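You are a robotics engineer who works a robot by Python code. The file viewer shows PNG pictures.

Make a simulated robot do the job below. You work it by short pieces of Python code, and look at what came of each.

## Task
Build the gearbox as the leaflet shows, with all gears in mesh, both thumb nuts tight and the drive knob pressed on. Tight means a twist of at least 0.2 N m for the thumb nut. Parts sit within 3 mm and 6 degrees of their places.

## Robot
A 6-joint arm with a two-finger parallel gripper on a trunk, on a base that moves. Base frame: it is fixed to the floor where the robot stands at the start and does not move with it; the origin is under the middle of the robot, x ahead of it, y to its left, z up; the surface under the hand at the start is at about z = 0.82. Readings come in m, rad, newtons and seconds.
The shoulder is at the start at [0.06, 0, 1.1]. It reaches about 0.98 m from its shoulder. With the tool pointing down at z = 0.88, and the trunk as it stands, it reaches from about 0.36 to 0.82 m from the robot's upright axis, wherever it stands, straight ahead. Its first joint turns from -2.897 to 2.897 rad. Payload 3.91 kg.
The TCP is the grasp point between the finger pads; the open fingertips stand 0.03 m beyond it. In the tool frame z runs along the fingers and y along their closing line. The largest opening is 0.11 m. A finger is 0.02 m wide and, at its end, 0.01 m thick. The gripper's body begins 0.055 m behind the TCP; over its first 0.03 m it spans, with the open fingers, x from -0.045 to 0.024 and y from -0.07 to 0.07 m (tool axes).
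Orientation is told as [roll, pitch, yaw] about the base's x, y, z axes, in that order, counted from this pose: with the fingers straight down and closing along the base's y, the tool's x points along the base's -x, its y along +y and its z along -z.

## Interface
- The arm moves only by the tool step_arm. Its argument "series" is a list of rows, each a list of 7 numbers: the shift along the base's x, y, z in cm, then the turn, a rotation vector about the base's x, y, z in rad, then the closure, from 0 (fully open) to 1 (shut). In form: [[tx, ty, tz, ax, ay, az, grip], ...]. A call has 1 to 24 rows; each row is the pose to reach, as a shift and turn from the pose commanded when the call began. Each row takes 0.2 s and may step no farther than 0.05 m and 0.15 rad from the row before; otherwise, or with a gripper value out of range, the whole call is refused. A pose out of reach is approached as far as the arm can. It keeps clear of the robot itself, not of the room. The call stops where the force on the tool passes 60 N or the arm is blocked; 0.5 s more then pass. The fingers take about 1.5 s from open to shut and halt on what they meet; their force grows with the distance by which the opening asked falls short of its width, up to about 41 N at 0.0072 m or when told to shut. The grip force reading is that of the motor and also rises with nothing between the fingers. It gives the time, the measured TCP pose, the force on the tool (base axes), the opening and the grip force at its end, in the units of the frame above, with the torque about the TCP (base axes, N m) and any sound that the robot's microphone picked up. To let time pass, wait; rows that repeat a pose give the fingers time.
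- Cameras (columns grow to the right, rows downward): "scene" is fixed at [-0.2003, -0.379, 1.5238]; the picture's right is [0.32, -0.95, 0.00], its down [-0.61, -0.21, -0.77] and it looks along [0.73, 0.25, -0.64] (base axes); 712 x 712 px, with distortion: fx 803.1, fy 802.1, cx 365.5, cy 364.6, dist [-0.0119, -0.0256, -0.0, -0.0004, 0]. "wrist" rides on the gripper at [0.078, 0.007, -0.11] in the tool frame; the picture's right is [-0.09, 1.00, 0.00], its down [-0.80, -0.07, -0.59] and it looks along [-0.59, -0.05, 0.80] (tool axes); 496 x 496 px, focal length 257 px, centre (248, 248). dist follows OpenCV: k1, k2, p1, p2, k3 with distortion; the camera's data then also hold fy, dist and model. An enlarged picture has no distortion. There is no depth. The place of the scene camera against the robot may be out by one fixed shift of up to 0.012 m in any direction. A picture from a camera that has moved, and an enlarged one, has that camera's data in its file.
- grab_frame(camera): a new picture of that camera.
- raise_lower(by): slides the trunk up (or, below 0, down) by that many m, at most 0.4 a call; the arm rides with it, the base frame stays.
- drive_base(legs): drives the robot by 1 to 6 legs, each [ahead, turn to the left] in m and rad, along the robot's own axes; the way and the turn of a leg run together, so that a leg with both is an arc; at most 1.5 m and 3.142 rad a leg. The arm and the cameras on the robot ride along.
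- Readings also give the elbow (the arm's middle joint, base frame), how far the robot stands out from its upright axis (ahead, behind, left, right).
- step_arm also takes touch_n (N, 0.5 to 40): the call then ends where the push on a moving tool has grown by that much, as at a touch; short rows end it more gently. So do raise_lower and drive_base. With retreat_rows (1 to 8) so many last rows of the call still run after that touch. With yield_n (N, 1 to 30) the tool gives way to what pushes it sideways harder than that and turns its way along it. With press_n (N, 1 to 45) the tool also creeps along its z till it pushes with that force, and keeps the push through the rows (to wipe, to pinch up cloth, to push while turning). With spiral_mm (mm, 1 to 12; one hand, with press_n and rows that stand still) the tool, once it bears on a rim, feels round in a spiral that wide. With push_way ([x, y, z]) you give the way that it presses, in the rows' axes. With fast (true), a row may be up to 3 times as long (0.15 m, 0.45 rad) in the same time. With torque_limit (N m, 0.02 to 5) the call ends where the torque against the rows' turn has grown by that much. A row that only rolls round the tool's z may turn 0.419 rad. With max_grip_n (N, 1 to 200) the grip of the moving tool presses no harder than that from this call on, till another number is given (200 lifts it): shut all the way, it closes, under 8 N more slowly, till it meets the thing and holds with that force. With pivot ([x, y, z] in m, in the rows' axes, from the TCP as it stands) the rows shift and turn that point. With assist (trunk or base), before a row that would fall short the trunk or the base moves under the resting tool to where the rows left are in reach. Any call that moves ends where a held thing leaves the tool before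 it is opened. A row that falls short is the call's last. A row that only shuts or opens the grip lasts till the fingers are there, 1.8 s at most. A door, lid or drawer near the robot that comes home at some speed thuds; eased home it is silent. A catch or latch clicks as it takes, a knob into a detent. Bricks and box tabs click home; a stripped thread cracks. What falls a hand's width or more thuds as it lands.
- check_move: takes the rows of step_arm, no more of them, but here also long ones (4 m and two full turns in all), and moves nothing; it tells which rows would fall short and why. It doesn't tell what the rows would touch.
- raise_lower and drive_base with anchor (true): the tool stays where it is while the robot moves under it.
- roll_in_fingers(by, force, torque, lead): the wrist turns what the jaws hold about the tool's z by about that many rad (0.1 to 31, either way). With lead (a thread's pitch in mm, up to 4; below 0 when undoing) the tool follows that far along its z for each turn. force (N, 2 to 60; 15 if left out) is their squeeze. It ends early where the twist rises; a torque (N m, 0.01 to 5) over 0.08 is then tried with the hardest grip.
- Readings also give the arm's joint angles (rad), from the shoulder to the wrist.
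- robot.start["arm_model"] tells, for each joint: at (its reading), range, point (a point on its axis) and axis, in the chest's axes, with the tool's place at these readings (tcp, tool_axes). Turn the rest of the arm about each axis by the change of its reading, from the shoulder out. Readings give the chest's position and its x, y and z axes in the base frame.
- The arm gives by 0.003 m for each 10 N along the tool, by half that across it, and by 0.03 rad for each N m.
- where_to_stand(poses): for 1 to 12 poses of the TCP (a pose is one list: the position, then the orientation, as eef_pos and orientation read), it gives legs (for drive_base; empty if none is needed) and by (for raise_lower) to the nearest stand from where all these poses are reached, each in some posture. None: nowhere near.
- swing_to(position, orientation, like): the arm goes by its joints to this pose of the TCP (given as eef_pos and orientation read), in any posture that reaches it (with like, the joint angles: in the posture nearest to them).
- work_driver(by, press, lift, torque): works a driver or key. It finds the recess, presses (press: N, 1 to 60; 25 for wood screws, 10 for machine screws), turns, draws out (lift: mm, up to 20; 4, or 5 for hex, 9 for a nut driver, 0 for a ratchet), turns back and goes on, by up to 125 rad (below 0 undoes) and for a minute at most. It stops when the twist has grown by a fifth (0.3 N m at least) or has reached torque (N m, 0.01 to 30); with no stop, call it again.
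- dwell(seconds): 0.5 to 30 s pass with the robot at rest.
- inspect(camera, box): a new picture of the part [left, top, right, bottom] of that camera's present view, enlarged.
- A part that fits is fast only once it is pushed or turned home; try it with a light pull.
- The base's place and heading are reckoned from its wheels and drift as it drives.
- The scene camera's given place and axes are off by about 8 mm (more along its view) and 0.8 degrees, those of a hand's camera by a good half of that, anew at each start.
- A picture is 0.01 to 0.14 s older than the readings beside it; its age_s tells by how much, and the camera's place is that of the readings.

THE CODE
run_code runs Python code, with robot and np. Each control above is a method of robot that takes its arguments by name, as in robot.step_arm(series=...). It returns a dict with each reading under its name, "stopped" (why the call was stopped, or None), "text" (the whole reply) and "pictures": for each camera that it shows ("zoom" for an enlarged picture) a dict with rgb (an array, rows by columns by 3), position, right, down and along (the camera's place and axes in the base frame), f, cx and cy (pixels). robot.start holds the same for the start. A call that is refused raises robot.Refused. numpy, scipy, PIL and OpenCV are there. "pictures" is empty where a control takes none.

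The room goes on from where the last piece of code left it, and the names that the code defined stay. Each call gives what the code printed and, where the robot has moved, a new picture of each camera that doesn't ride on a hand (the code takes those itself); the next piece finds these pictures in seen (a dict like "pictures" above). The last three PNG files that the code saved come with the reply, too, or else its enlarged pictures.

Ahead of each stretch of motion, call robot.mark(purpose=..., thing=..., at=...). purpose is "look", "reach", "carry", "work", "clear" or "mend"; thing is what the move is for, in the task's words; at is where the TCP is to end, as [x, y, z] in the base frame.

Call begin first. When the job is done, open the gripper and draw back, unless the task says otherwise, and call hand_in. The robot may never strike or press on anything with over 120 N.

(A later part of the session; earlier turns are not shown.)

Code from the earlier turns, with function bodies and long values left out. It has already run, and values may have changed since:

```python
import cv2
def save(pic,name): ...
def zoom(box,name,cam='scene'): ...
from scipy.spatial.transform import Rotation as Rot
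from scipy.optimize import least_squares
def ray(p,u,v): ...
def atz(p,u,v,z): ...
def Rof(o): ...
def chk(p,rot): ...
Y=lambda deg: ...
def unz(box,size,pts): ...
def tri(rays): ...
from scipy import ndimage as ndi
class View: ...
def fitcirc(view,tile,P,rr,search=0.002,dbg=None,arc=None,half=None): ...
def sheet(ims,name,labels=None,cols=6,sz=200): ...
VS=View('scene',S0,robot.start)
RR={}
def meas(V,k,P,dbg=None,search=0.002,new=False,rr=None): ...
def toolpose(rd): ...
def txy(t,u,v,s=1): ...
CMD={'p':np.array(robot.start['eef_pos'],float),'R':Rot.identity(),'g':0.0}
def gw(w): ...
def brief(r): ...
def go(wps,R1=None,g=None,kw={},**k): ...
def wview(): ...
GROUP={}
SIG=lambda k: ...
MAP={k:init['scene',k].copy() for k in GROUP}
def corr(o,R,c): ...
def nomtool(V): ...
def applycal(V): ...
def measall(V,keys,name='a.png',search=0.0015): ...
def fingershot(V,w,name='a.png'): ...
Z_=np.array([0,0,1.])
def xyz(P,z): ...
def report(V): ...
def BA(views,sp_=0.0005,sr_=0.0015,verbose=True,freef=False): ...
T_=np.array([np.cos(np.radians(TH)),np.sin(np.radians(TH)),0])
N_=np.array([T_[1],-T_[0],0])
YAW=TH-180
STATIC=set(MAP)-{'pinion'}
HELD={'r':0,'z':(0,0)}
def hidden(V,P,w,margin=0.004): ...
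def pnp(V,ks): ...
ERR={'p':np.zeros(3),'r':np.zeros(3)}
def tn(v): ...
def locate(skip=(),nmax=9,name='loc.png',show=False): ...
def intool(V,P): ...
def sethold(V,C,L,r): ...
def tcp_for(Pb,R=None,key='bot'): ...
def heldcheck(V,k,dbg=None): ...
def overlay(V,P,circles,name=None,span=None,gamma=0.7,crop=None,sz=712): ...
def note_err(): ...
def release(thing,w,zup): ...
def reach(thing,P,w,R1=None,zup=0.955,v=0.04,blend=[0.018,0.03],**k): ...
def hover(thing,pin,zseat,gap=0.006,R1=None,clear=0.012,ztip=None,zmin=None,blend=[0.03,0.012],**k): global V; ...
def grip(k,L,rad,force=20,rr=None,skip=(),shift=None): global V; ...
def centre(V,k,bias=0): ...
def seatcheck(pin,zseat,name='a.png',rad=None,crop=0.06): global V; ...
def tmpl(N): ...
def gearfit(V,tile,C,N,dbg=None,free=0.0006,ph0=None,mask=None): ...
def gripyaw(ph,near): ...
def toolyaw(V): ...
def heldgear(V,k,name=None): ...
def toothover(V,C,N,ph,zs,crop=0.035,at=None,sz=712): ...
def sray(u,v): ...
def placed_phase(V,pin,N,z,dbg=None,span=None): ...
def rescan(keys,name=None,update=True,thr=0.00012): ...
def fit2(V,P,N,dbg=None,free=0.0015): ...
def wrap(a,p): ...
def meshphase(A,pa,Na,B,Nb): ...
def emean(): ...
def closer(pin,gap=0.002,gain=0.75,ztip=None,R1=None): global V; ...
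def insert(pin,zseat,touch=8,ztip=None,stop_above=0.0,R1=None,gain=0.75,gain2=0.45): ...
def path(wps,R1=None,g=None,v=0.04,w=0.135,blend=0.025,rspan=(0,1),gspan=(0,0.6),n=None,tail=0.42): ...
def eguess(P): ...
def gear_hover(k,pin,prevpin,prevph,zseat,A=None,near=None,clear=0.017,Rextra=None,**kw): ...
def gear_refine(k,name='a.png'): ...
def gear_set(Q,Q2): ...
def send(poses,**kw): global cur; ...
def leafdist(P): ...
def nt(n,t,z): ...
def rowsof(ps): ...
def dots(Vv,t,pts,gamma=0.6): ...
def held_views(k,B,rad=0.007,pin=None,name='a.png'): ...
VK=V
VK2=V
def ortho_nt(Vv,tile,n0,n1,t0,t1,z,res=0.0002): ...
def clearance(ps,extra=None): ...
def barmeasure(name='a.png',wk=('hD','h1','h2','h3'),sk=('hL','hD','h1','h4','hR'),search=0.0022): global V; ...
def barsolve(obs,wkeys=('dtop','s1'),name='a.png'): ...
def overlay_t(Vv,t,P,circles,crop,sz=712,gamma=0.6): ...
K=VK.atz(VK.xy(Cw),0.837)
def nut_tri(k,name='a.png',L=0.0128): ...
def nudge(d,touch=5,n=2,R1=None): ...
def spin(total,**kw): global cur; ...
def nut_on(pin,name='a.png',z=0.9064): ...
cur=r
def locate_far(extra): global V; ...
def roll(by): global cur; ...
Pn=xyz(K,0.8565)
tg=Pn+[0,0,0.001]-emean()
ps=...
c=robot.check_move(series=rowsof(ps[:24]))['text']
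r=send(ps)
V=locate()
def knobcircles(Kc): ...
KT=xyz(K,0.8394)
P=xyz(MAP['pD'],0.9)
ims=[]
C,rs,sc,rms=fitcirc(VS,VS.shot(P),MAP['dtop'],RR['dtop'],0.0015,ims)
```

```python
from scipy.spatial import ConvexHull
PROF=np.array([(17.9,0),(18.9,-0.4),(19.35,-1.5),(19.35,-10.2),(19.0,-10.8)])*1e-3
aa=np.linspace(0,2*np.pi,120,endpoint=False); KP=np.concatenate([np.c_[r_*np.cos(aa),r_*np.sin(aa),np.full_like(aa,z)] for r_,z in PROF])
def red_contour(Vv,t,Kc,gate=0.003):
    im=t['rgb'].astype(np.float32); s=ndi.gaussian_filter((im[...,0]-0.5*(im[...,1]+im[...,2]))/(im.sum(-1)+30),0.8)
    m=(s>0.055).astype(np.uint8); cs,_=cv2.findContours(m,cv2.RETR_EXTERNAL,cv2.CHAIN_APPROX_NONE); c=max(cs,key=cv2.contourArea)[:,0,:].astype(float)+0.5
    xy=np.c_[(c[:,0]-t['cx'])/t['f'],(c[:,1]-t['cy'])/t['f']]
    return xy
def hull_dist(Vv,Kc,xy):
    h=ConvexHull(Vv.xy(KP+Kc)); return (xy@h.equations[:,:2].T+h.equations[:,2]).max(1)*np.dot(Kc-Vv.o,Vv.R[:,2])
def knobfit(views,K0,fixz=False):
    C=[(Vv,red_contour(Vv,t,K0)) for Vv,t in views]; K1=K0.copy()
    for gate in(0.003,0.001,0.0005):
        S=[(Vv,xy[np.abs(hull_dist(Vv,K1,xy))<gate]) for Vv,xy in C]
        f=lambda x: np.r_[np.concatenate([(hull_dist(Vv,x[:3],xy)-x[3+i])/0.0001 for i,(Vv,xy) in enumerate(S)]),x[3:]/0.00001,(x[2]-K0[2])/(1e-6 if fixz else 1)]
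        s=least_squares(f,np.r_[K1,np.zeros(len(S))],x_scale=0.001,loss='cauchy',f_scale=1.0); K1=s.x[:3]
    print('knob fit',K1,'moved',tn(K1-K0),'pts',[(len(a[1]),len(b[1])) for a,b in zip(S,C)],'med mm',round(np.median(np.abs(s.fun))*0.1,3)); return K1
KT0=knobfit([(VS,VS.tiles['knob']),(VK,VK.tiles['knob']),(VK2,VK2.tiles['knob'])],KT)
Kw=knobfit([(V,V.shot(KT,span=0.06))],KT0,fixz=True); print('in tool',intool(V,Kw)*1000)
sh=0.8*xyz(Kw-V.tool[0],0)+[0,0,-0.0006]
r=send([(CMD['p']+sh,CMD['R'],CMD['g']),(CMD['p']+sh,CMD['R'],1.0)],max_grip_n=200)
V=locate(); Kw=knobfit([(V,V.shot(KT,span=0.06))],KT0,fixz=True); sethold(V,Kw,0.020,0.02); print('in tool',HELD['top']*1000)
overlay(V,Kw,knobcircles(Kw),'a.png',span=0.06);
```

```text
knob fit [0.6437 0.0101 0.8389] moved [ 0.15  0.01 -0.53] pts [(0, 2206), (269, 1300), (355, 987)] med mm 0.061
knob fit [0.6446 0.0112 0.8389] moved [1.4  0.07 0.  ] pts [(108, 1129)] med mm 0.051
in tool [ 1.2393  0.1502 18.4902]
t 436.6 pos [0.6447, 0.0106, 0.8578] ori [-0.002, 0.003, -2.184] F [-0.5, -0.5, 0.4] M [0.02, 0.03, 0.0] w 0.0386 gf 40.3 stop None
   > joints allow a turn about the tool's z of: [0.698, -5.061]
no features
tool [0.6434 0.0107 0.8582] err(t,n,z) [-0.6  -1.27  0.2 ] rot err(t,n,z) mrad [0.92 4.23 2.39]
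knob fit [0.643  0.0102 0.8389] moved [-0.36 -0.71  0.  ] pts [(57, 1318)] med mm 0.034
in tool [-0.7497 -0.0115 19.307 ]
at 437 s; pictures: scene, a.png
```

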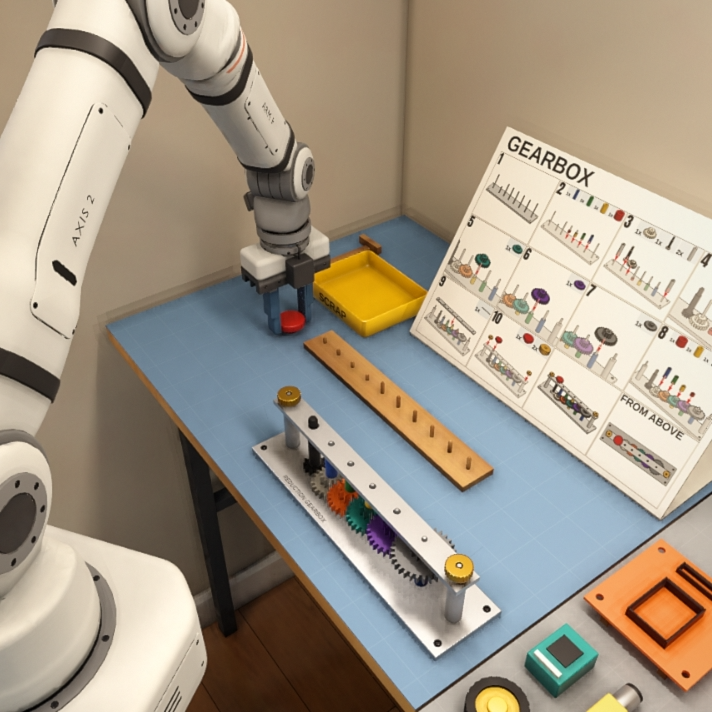

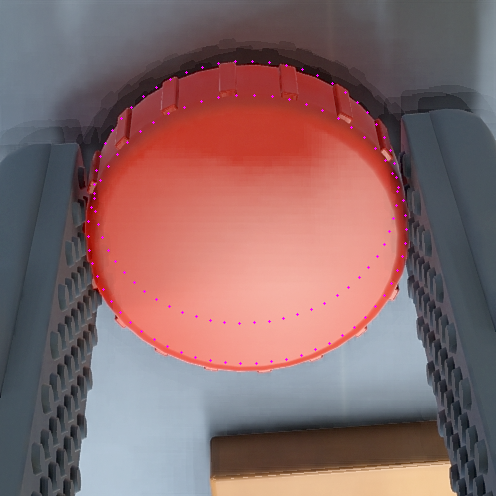

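```python
def edge_pts(Vv,t,Kc,w=0.002):
    """red/non-red edge along the normals of the predicted outline"""
    im=ndi.gaussian_filter(t['rgb'].astype(np.float32),(0.6,0.6,0)); s=((im[...,0]-0.5*(im[...,1]+im[...,2]))/(im.sum(-1)+30)).astype(np.float32)
    q=Vv.xy(KP+Kc); h=ConvexHull(q); H=q[h.vertices]; H=np.vstack([H,H[:1]]); L=np.r_[0,np.cumsum(np.linalg.norm(np.diff(H,axis=0),axis=1))]
    u=np.linspace(0,L[-1],200,endpoint=False); B=np.c_[np.interp(u,L,H[:,0]),np.interp(u,L,H[:,1])]
    tg=np.roll(B,-1,0)-np.roll(B,1,0); n=np.c_[tg[:,1],-tg[:,0]]; n/=np.linalg.norm(n,axis=1)[:,None]; n*=np.sign(((B-B.mean(0))*n).sum(1))[:,None]
    D=np.dot(Kc-Vv.o,Vv.R[:,2]); ds=np.linspace(-w,w,81)/D; P=B[:,None]+ds[None,:,None]*n[:,None]
    pr=cv2.remap(s,(P[...,0]*t['f']+t['cx']-0.5).astype(np.float32),(P[...,1]*t['f']+t['cy']-0.5).astype(np.float32),cv2.INTER_LINEAR)
    g=-np.gradient(pr,axis=1); i=g.argmax(1); ok=(pr[:,:8].mean(1)-pr[:,-8:].mean(1)>0.08)&(i>2)&(i<78)
    return P[np.arange(200),i][ok]
def knobfit(views,K0,fixz=False,name=None):
    K1=K0.copy()
    for w in(0.0025,0.0012):
        S=[(Vv,edge_pts(Vv,t,K1,w)) for Vv,t in views]
        f=lambda x: np.r_[np.concatenate([(hull_dist(Vv,x[:3],xy)-x[3+i])/0.0001 for i,(Vv,xy) in enumerate(S)]),x[3:]/0.00003,(x[2]-K0[2])/(1e-6 if fixz else 1)]
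        x=least_squares(f,np.r_[K1,np.zeros(len(S))],x_scale=0.001).x
        s=least_squares(lambda x:np.r_[f(x)[:-1],100*np.tanh(f(x)[-1]/100)] ,x,x_scale=0.001,loss='soft_l1',f_scale=1.0); K1=s.x[:3]
    print('knob fit',K1,'moved',tn(K1-K0),'pts',[len(a[1]) for a in S],'med mm',round(np.median(np.abs(s.fun))*0.1,3),'grow',s.x[3:]*1000)
    if name:
        ims=[]
        for (Vv,t),(_,xy) in zip(views,S):
            im=np.ascontiguousarray(t['rgb'].copy()); q=Vv.xy(KP+K1); q=q[ConvexHull(q).vertices]*t['f']+[t['cx'],t['cy']]-0.5; c=q.mean(0); h=int(np.ptp(q,axis=0).max()*0.62); sc=500/(2*h); o=c-h
            im=np.ascontiguousarray(cv2.warpAffine(im,np.array([[sc,0,-o[0]*sc],[0,sc,-o[1]*sc]]),(500,500),flags=cv2.INTER_CUBIC))
            for p in (q-o)*sc: cv2.circle(im,(int(round(p[0])),int(round(p[1]))),1,(0,255,255),-1)
            ims.append(im)
        sheet(ims,name,cols=3,sz=500)
    return K1
KT0=knobfit([(VS,VS.tiles['knob']),(VK,VK.tiles['knob']),(VK2,VK2.tiles['knob'])],KT,name='b.png')
Ks=knobfit([(VS,VS.shot(KT))],KT0,fixz=True)
Kw=knobfit([(V,V.shot(KT,span=0.06))],KT0,fixz=True,name='a.png'); sethold(V,Kw,KT0[2]-0.8194,0.02); print('in tool',HELD['top']*1000)
```

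```text
knob fit [0.6436 0.01   0.8385] moved [ 0.07 -0.06 -0.92] pts [190, 171, 163] med mm 0.162 grow [0.0864 0.3746 0.4144]
knob fit [0.6439 0.0097 0.8385] moved [-0.14  0.38  0.  ] pts [152] med mm 0.235 grow [0.1369]
knob fit [0.6426 0.0098 0.8385] moved [-0.84 -0.71  0.  ] pts [195] med mm 0.113 grow [0.453]
in tool [-1.2974 -0.0829 19.6902]
at 437 s; pictures: b.png, a.png
```

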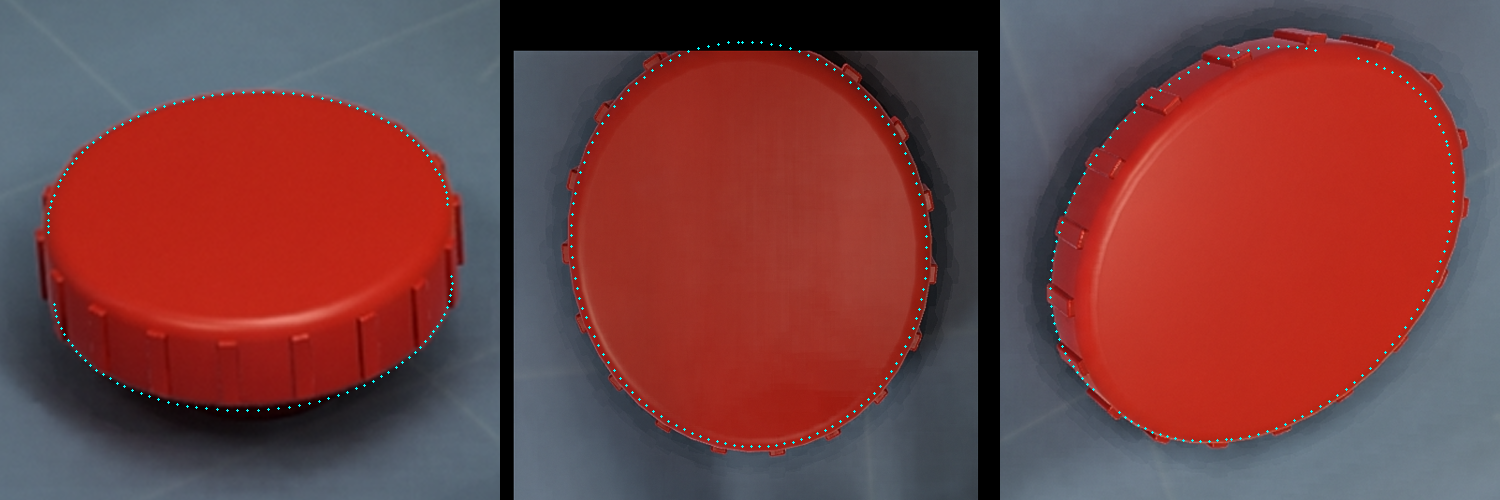

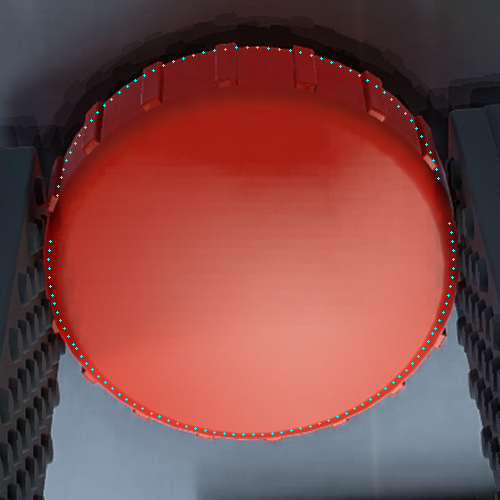

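```python
PROF=np.array([(18.3,0),(19.3,-0.4),(19.8,-1.5),(19.8,-9.5),(19.5,-10.0)])*1e-3
KP=np.concatenate([np.c_[r_*np.cos(aa),r_*np.sin(aa),np.full_like(aa,z)] for r_,z in PROF])
KT0=knobfit([(VS,VS.tiles['knob']),(VK,VK.tiles['knob']),(VK2,VK2.tiles['knob'])],KT0); KL=KT0[2]-0.8194; print('knob height',KL)
for kk in('top','bot'): HELD[kk]=HELD[kk]+[0.0004,0,-0.0006]
MAP['dtop']=xyz(MAP['pD']+0.00035*T_+0.00015*N_,0.9055); STATIC.discard('dtop')
B=hover('drive knob','dtop',0.895,gap=0.005,clear=0.015,v=0.042)
def knob_tri(name='a.png'):
    P=V.tool[0]+V.tool[1]@HELD['top']; Kc=knobfit([(V,V.shot(P,span=0.06)),(VS,VS.shot(P))],P,name=name)
    print('hub bottom - shaft top',tn(Kc-[0,0,KL]-MAP['dtop']),'in tool',intool(V,Kc)*1000); return Kc
Kc=knob_tri(); save(V.pic,'w.png')
```

```text
knob fit [0.6437 0.0102 0.8381] moved [ 0.14 -0.04 -0.36] pts [199, 187, 191] med mm 0.235 grow [0.0488 0.1076 0.2801]
knob height 0.018725667022922
t 440.1 pos [0.402, -0.1209, 0.9492] ori [-0.002, 0.003, -2.184] F [0.4, -0.3, 0.2] M [-0.03, 0.06, 0.04] w 0.0386 gf 41.0 stop None
   > joints allow a turn about the tool's z of: [1.047, -4.712]
loc {'pL': np.float64(0.01), 's2': np.float64(0.01), 'kLf': np.float64(0.12), 'kLn': np.float64(0.12)} bad [] pv [ 0.1 -0.4 -0.3  1.4 -0.1 -0.3] sd [1.35 1.4  0.75 0.09 0.09 0.21]
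tool [ 0.4015 -0.1217  0.949 ] err(t,n,z) [-0.81 -0.13 -0.77] rot err(t,n,z) mrad [0.44 4.02 3.72]
bottom - tip [-0.84  0.36  5.31]
knob fit [ 0.401  -0.1225  0.9299] moved [-0.15  0.09  0.01] pts [193, 143] med mm 0.099 grow [-0.0368 -0.145 ]
hub bottom - shaft top [-0.98  0.44  5.68] in tool [-1.0445  0.0098 19.082 ]
at 440 s; pictures: scene, a.png, w.png
```

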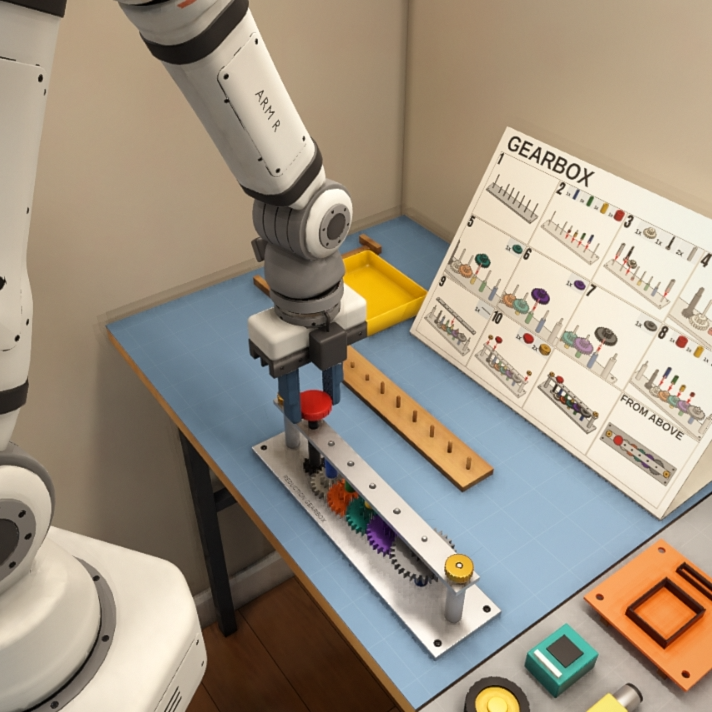

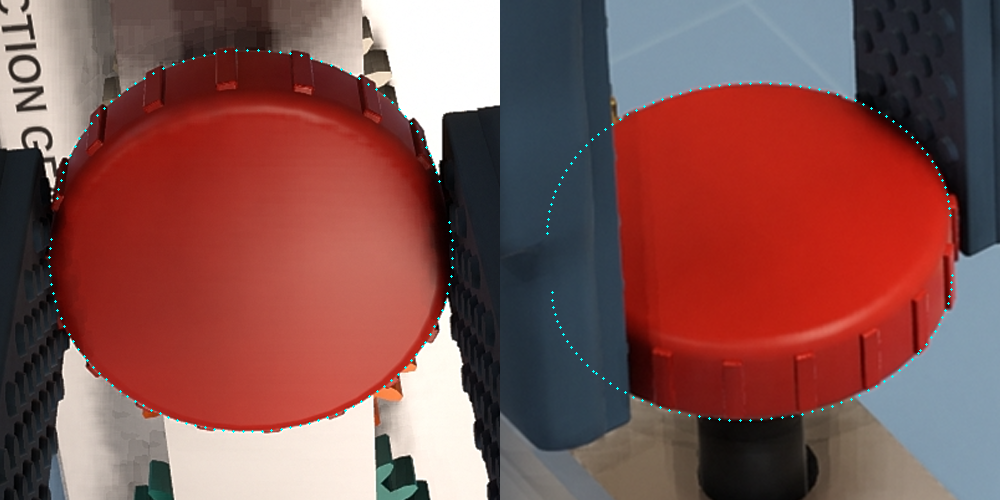

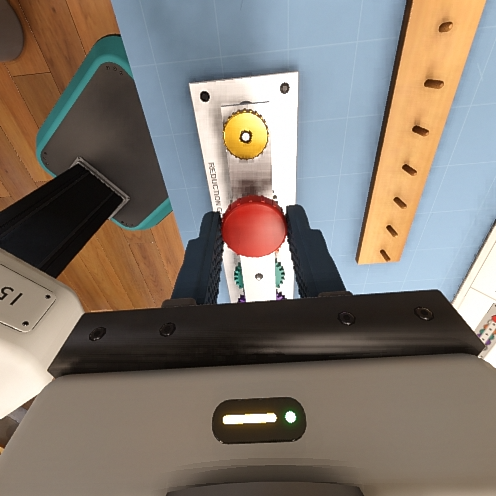

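```python
sethold(V,Kc,KL,0.02)
r=nudge(0.00065*T_-0.0003*N_-0.0172*Z_,touch=5,n=12)
V=locate(); Kc=knob_tri(); print('hub above bar mm',(Kc[2]-KL-0.8936)*1000)
```

```text
t 443.0 pos [0.4027, -0.1195, 0.9358] ori [-0.004, -0.001, -2.183] F [-2.0, -0.5, -0.9] M [-0.08, 0.13, 0.01] w 0.0386 gf 40.8 stop stopped in row 12: the force on the tool changed by as much as was asked; the commanded pose now lies on the row's line, as far along as the tool got
   > joints allow a turn about the tool's z of: [1.047, -4.887]
   > heard: snap
   > stopped in row 12: the force on the tool changed by as much as was asked; the commanded pose now lies on the row's line, as far along as the tool got
loc {'pL': np.float64(0.01), 'kLf': np.float64(0.09), 'kLn': np.float64(0.11)} bad [] pv [ 0.2 -0.1 -0.   0.1 -0.6  0.3] sd [1.4  1.4  1.48 0.16 0.17 0.7 ]
tool [ 0.4021 -0.1203  0.9343] err(t,n,z) [ 0.02 -0.17 -2.18] rot err(t,n,z) mrad [1.85 0.79 3.76]
knob fit [ 0.4016 -0.121   0.9156] moved [0.23 0.03 0.36] pts [182, 143] med mm 0.108 grow [-0.0623 -0.2101]
hub bottom - shaft top [ 0.67  0.1  -8.63] in tool [-0.816   0.0371 18.724 ]
hub above bar mm 3.274341757824817
at 443 s; pictures: scene, a.png
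```

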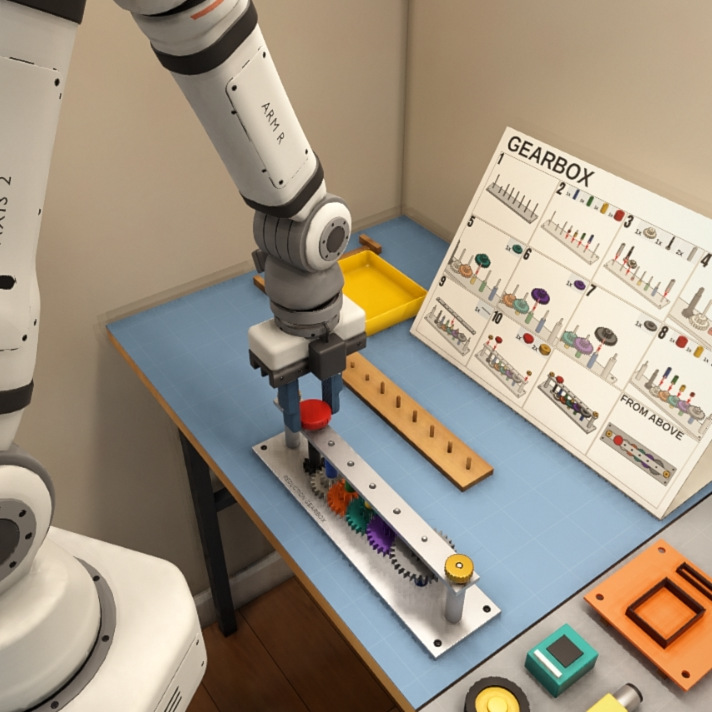

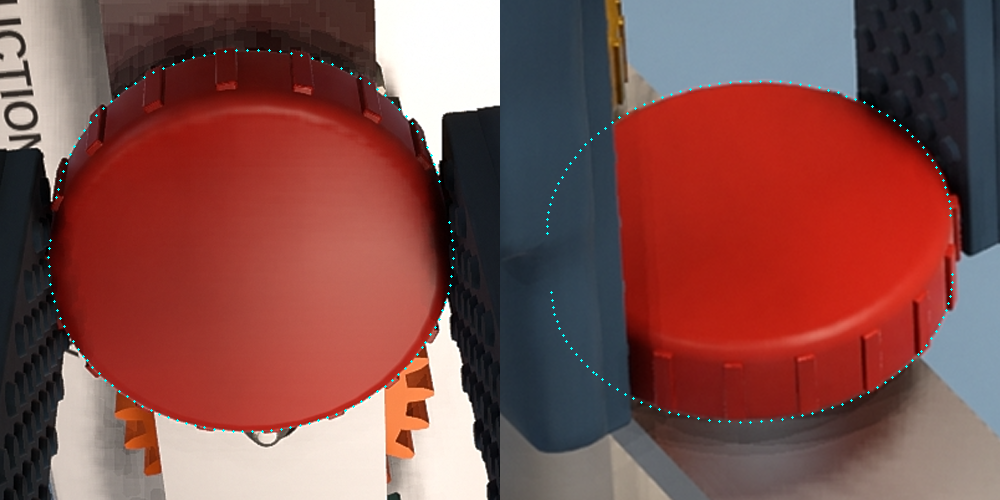

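```python
robot.mark(purpose='work',thing='drive knob',at=[float(CMD['p'][0]),float(CMD['p'][1]),float(CMD['p'][2]-0.002)])
pre=CMD['p'].copy()
r=send([(pre+[0,0,-0.002*(i+1)],CMD['R'],1.0) for i in range(6)],touch_n=22)
print(r['text'])
V=locate(); knob_tri()
```

```text
t 444.6 pos [0.4023, -0.1199, 0.9355] ori [0.0, 0.004, -2.181] F [-1.7, -0.3, 1.6] M [0.02, 0.02, 0.01] w 0.0386 gf 40.8 stop stopped in row 6: the force on the tool changed by as much as was asked; the commanded pose now lies on the row's line, as far along as the tool got
   > joints allow a turn about the tool's z of: [1.047, -4.887]
   > stopped in row 6: the force on the tool changed by as much as was asked; the commanded pose now lies on the row's line, as far along as the tool got
time_s: 444.6
eef_pos: [0.4023, -0.1199, 0.9355]
orientation: [0.0, 0.004, -2.181]
contact_force: [-1.7, -0.3, 1.6]
moment: [0.02, 0.02, 0.01]
width: 0.0386
gripper_force: 40.8
joint angles: [0.34, 0.358, 0.0, 2.358, 0.009, 0.428, 1.834]
elbow: [0.2257, -0.0588, 1.4652]
joints allow a turn about the tool's z of: [1.047, -4.887]
trunk travel left (down, up): [-0.525, 0.085]
robot x, y, heading: [0.0009, -0.0006, 0.003]
stands out: [0.477, 0.26, 0.263, 0.263]
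chest position: [-0.0005, -0.0005, 1.0997]
chest axes: [[1.0, 0.0, 0.0], [0.0, 1.0, 0.0], [0.0, 0.0, 1.0]]
stopped in row 6: the force on the tool changed by as much as was asked; the commanded pose now lies on the row's line, as far along as the tool got
loc {'pL': np.float64(0.0), 'kLf': np.float64(0.05), 'kLn': np.float64(0.13)} bad [] pv [ 0.1 -0.1 -0.   0.2  0.7 -0.1] sd [1.4  1.41 1.48 0.15 0.16 0.69]
tool [ 0.402  -0.1206  0.935 ] err(t,n,z) [-0.27 -0.13 -1.23] rot err(t,n,z) mrad [0.18 2.96 4.43]
knob fit [ 0.4012 -0.1216  0.9155] moved [-0.23 -0.02 -0.38] pts [182, 145] med mm 0.103 grow [ 0.0237 -0.1869]
hub bottom - shaft top [-0.04  0.13 -8.73] in tool [-1.2762 -0.0139 19.464 ]
at 445 s; pictures: scene, a.png
```

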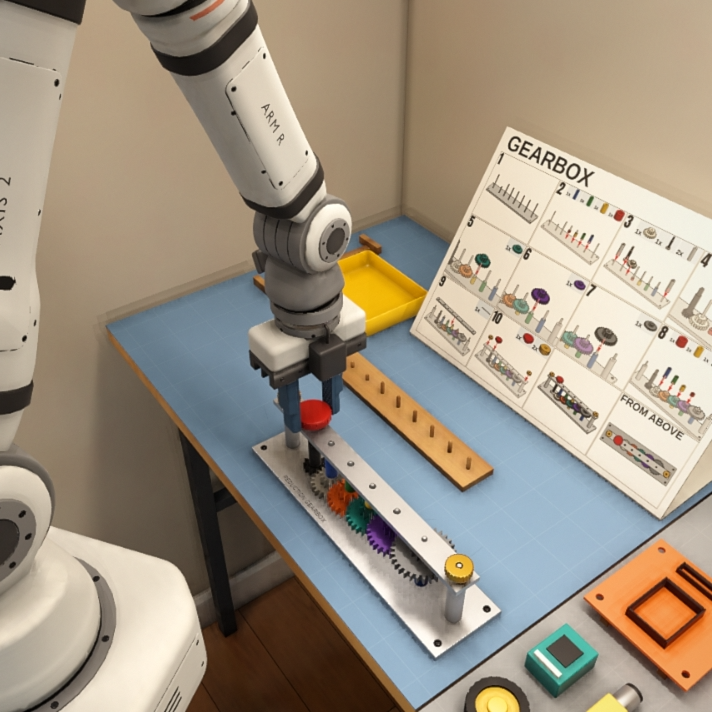

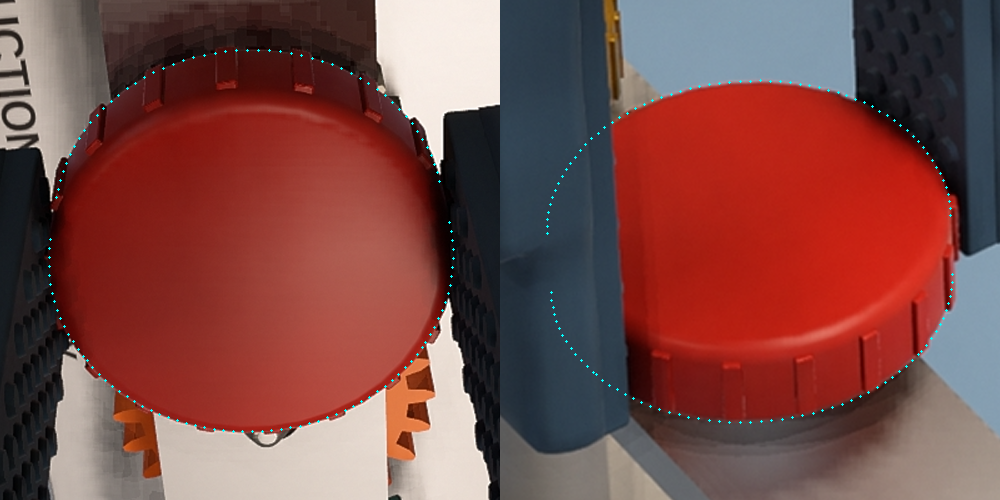

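```python
robot.mark(purpose='work',thing='drive knob',at=[float(CMD['p'][0]),float(CMD['p'][1]),float(CMD['p'][2]+0.002)])
pre=CMD['p'].copy()
r=send([(pre+[0,0,0.0008*(i+1)],CMD['R'],1.0) for i in range(4)],touch_n=5)
print(r['text'])
V=locate(); knob_tri()
```

```text
t 446.2 pos [0.4022, -0.1195, 0.9359] ori [0.0, 0.002, -2.181] F [-0.4, -0.7, -0.9] M [0.02, 0.01, 0.0] w 0.0386 gf 41.0 stop stopped in row 4: the force on the tool changed by as much as was asked; the commanded pose now lies on the row's line, as far along as the tool got
   > joints allow a turn about the tool's z of: [1.047, -4.887]
   > stopped in row 4: the force on the tool changed by as much as was asked; the commanded pose now lies on the row's line, as far along as the tool got
time_s: 446.2
eef_pos: [0.4022, -0.1195, 0.9359]
orientation: [0.0, 0.002, -2.181]
contact_force: [-0.4, -0.7, -0.9]
moment: [0.02, 0.01, 0.0]
width: 0.0386
gripper_force: 41.0
joint angles: [0.34, 0.356, 0.0, 2.36, 0.007, 0.428, 1.838]
elbow: [0.2277, -0.0561, 1.4624]
joints allow a turn about the tool's z of: [1.047, -4.887]
trunk travel left (down, up): [-0.525, 0.085]
robot x, y, heading: [0.0009, -0.0006, 0.003]
stands out: [0.477, 0.26, 0.263, 0.263]
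chest position: [-0.0004, -0.0005, 1.1]
chest axes: [[1.0, 0.0, -0.0001], [0.0, 1.0, 0.0], [0.0001, 0.0, 1.0]]
stopped in row 4: the force on the tool changed by as much as was asked; the commanded pose now lies on the row's line, as far along as the tool got
loc {'pL': np.float64(0.0), 'kLf': np.float64(0.05), 'kLn': np.float64(0.12)} bad [] pv [ 0.1 -0.1 -0.   0.2  0.7 -0.1] sd [1.4  1.4  1.47 0.15 0.17 0.69]
tool [ 0.4019 -0.1202  0.9354] err(t,n,z) [-0.01 -0.41 -1.2 ] rot err(t,n,z) mrad [-0.2   2.42  4.89]
knob fit [ 0.4012 -0.1212  0.9159] moved [-0.23 -0.01 -0.41] pts [183, 147] med mm 0.107 grow [ 0.037 -0.181]
hub bottom - shaft top [ 0.21 -0.13 -8.32] in tool [-1.2785 -0.0058 19.4918]
at 446 s; pictures: scene, a.png
```

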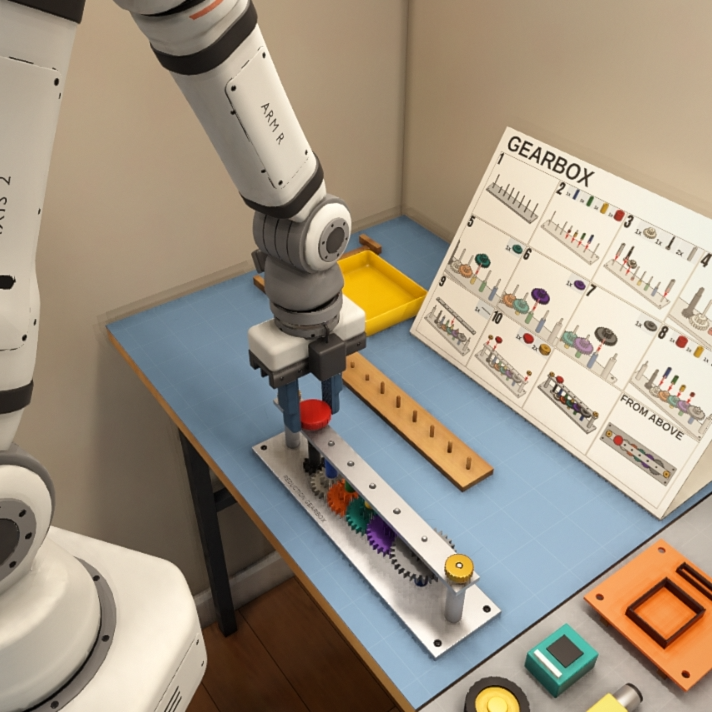

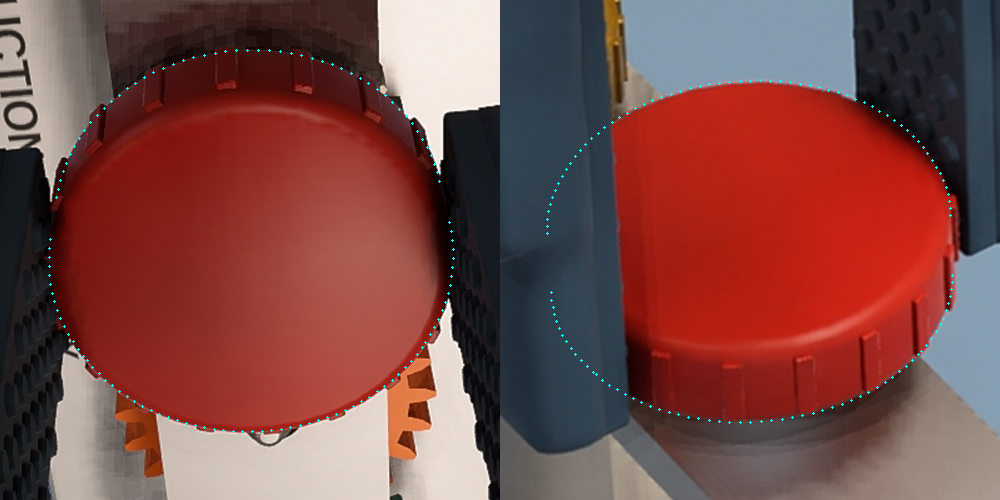

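```python
p0=CMD['p'].copy()
end=np.array([p0[0]-0.01,p0[1]+0.03,1.06])
robot.mark(purpose='clear',thing='drive knob',at=list(map(float,end)))
r=send([(CMD['p'],CMD['R'],gw(0.052))]); HELD['r']=0
print(r['width'],r['contact_force'])
if r['width']>0.047:
    ps=path([xyz(p0,1.0),end],g=0.0,gspan=(0.4,1.0))
    print(len(ps), clearance(ps))
    r=send(ps)
```

```text
t 446.7 pos [0.4024, -0.1195, 0.9358] ori [0.0, 0.002, -2.181] F [-0.6, -0.5, 0.0] M [0.0, -0.01, 0.02] w 0.0523 gf 0.0 stop None
   > mean force: [-0.22, 0.2, -0.28]
   > joints allow a turn about the tool's z of: [1.047, -4.887]
0.0523 [-0.6, -0.5, 0.0]
6 [0.24  0.294]
t 448.4 pos [0.3919, -0.0902, 1.0582] ori [0.005, 0.002, -2.183] F [0.2, 0.7, 0.0] M [0.0, -0.02, -0.02] w 0.1097 gf 0.1 stop None
   > joints allow a turn about the tool's z of: [1.047, -4.887]
at 448 s; pictures: scene
```

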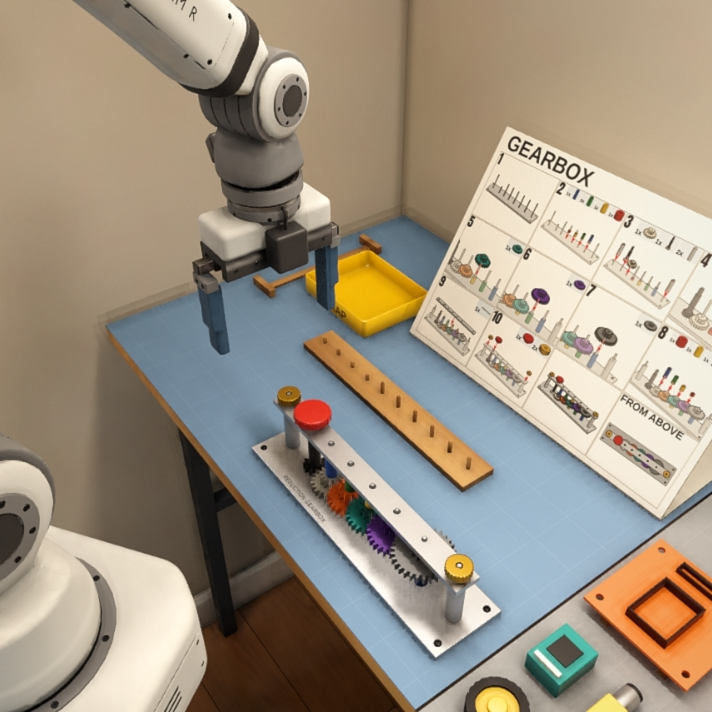

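```python
zoom([245,365,405,525],'f1.png')
zoom([335,465,505,635],'f2.png')
zoom([465,310,695,540],'f3.png')
P=np.array([0.4012,-0.1214,0.9156])
print(knobfit([(VS,VS.shot(P))],P,name='k.npy.png') if False else '')
print(nut_on('pL') if False else '')
```

```text
at 448 s; pictures: f1.png, f2.png, f3.png
```

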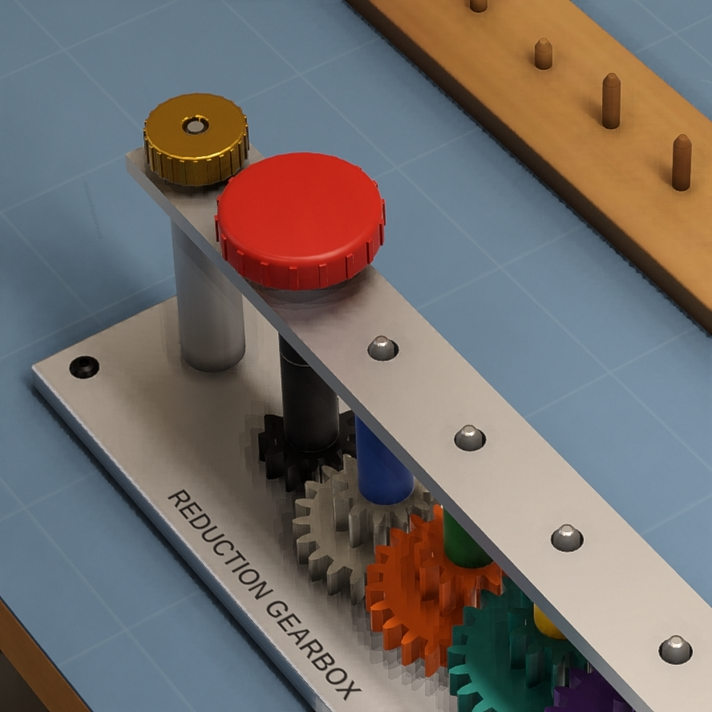

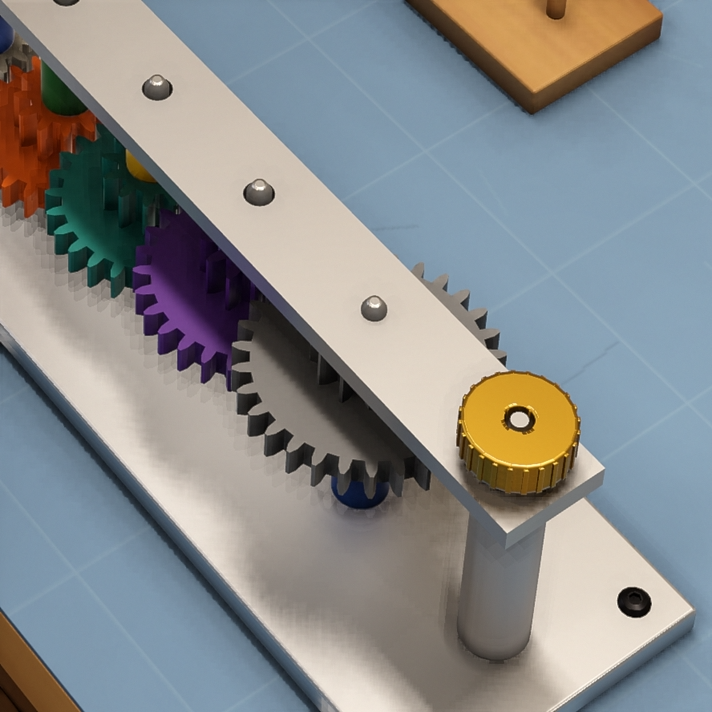

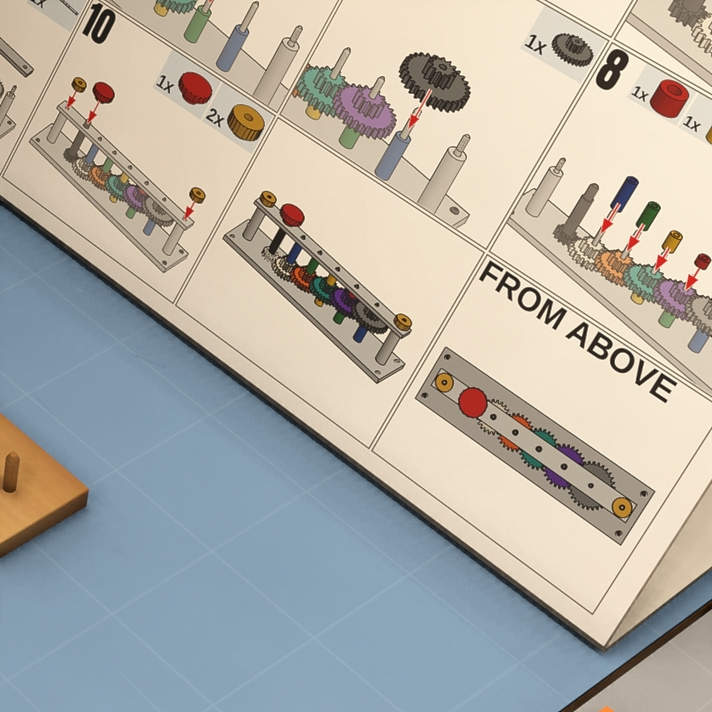

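```python
V=locate()
P=np.array([0.4012,-0.1214,0.9156])
try:
    Kc=knobfit([(V,V.shot(P,span=0.06)),(VS,VS.shot(P))],P,name='a.png')
    print('hub bottom - shaft top',tn(Kc-[0,0,KL]-MAP['dtop']))
except Exception as e: print('err',e)
save(robot.grab_frame(camera='wrist')['pictures']['wrist'],'w.png')
```

```text
loc {'pL': np.float64(0.03), 's1': np.float64(0.05), 's2': np.float64(0.03), 's3': np.float64(0.01), 's4': np.float64(0.03), 'kLn': np.float64(0.11), 'kLf': np.float64(0.12), 'kRn': np.float64(0.17)} bad [] pv [ 0.9 -1.  -0.9  0.6 -0.2  0.2] sd [1.23 1.34 0.47 0.21 0.18 0.28]
tool [ 0.392  -0.0905  1.058 ] err(t,n,z) [-0.19 -0.18 -1.96] rot err(t,n,z) mrad [-5.91  3.4   3.9 ]
knob fit [ 0.4011 -0.1214  0.9154] moved [-0.02 -0.05 -0.2 ] pts [191, 200] med mm 0.135 grow [ 0.0307 -0.1144]
hub bottom - shaft top [ 0.05 -0.07 -8.83]
at 448 s; pictures: a.png, w.png
```

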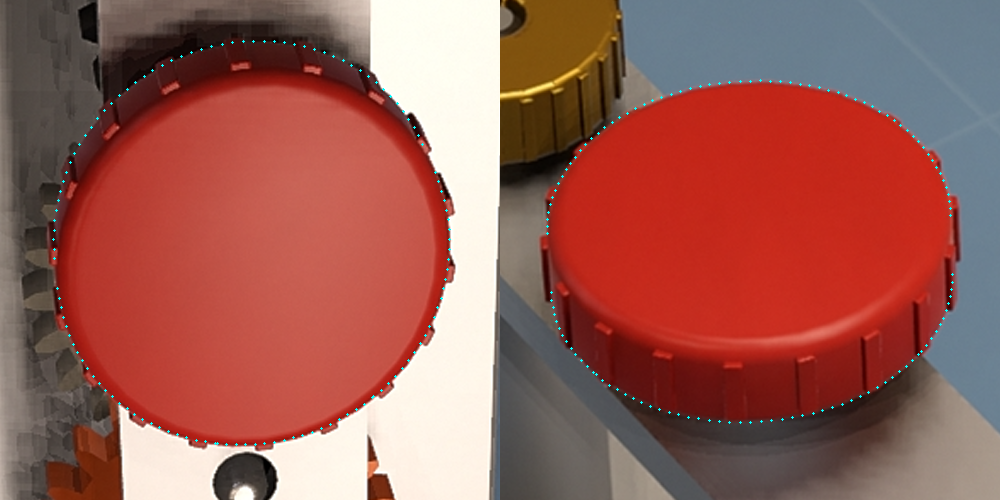

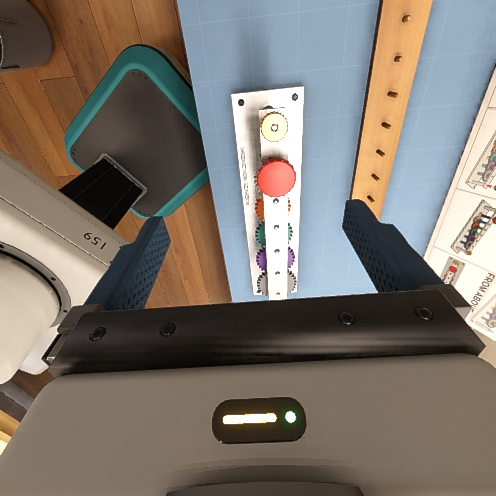

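Request:
hand_in()

```text
Handed in.
```

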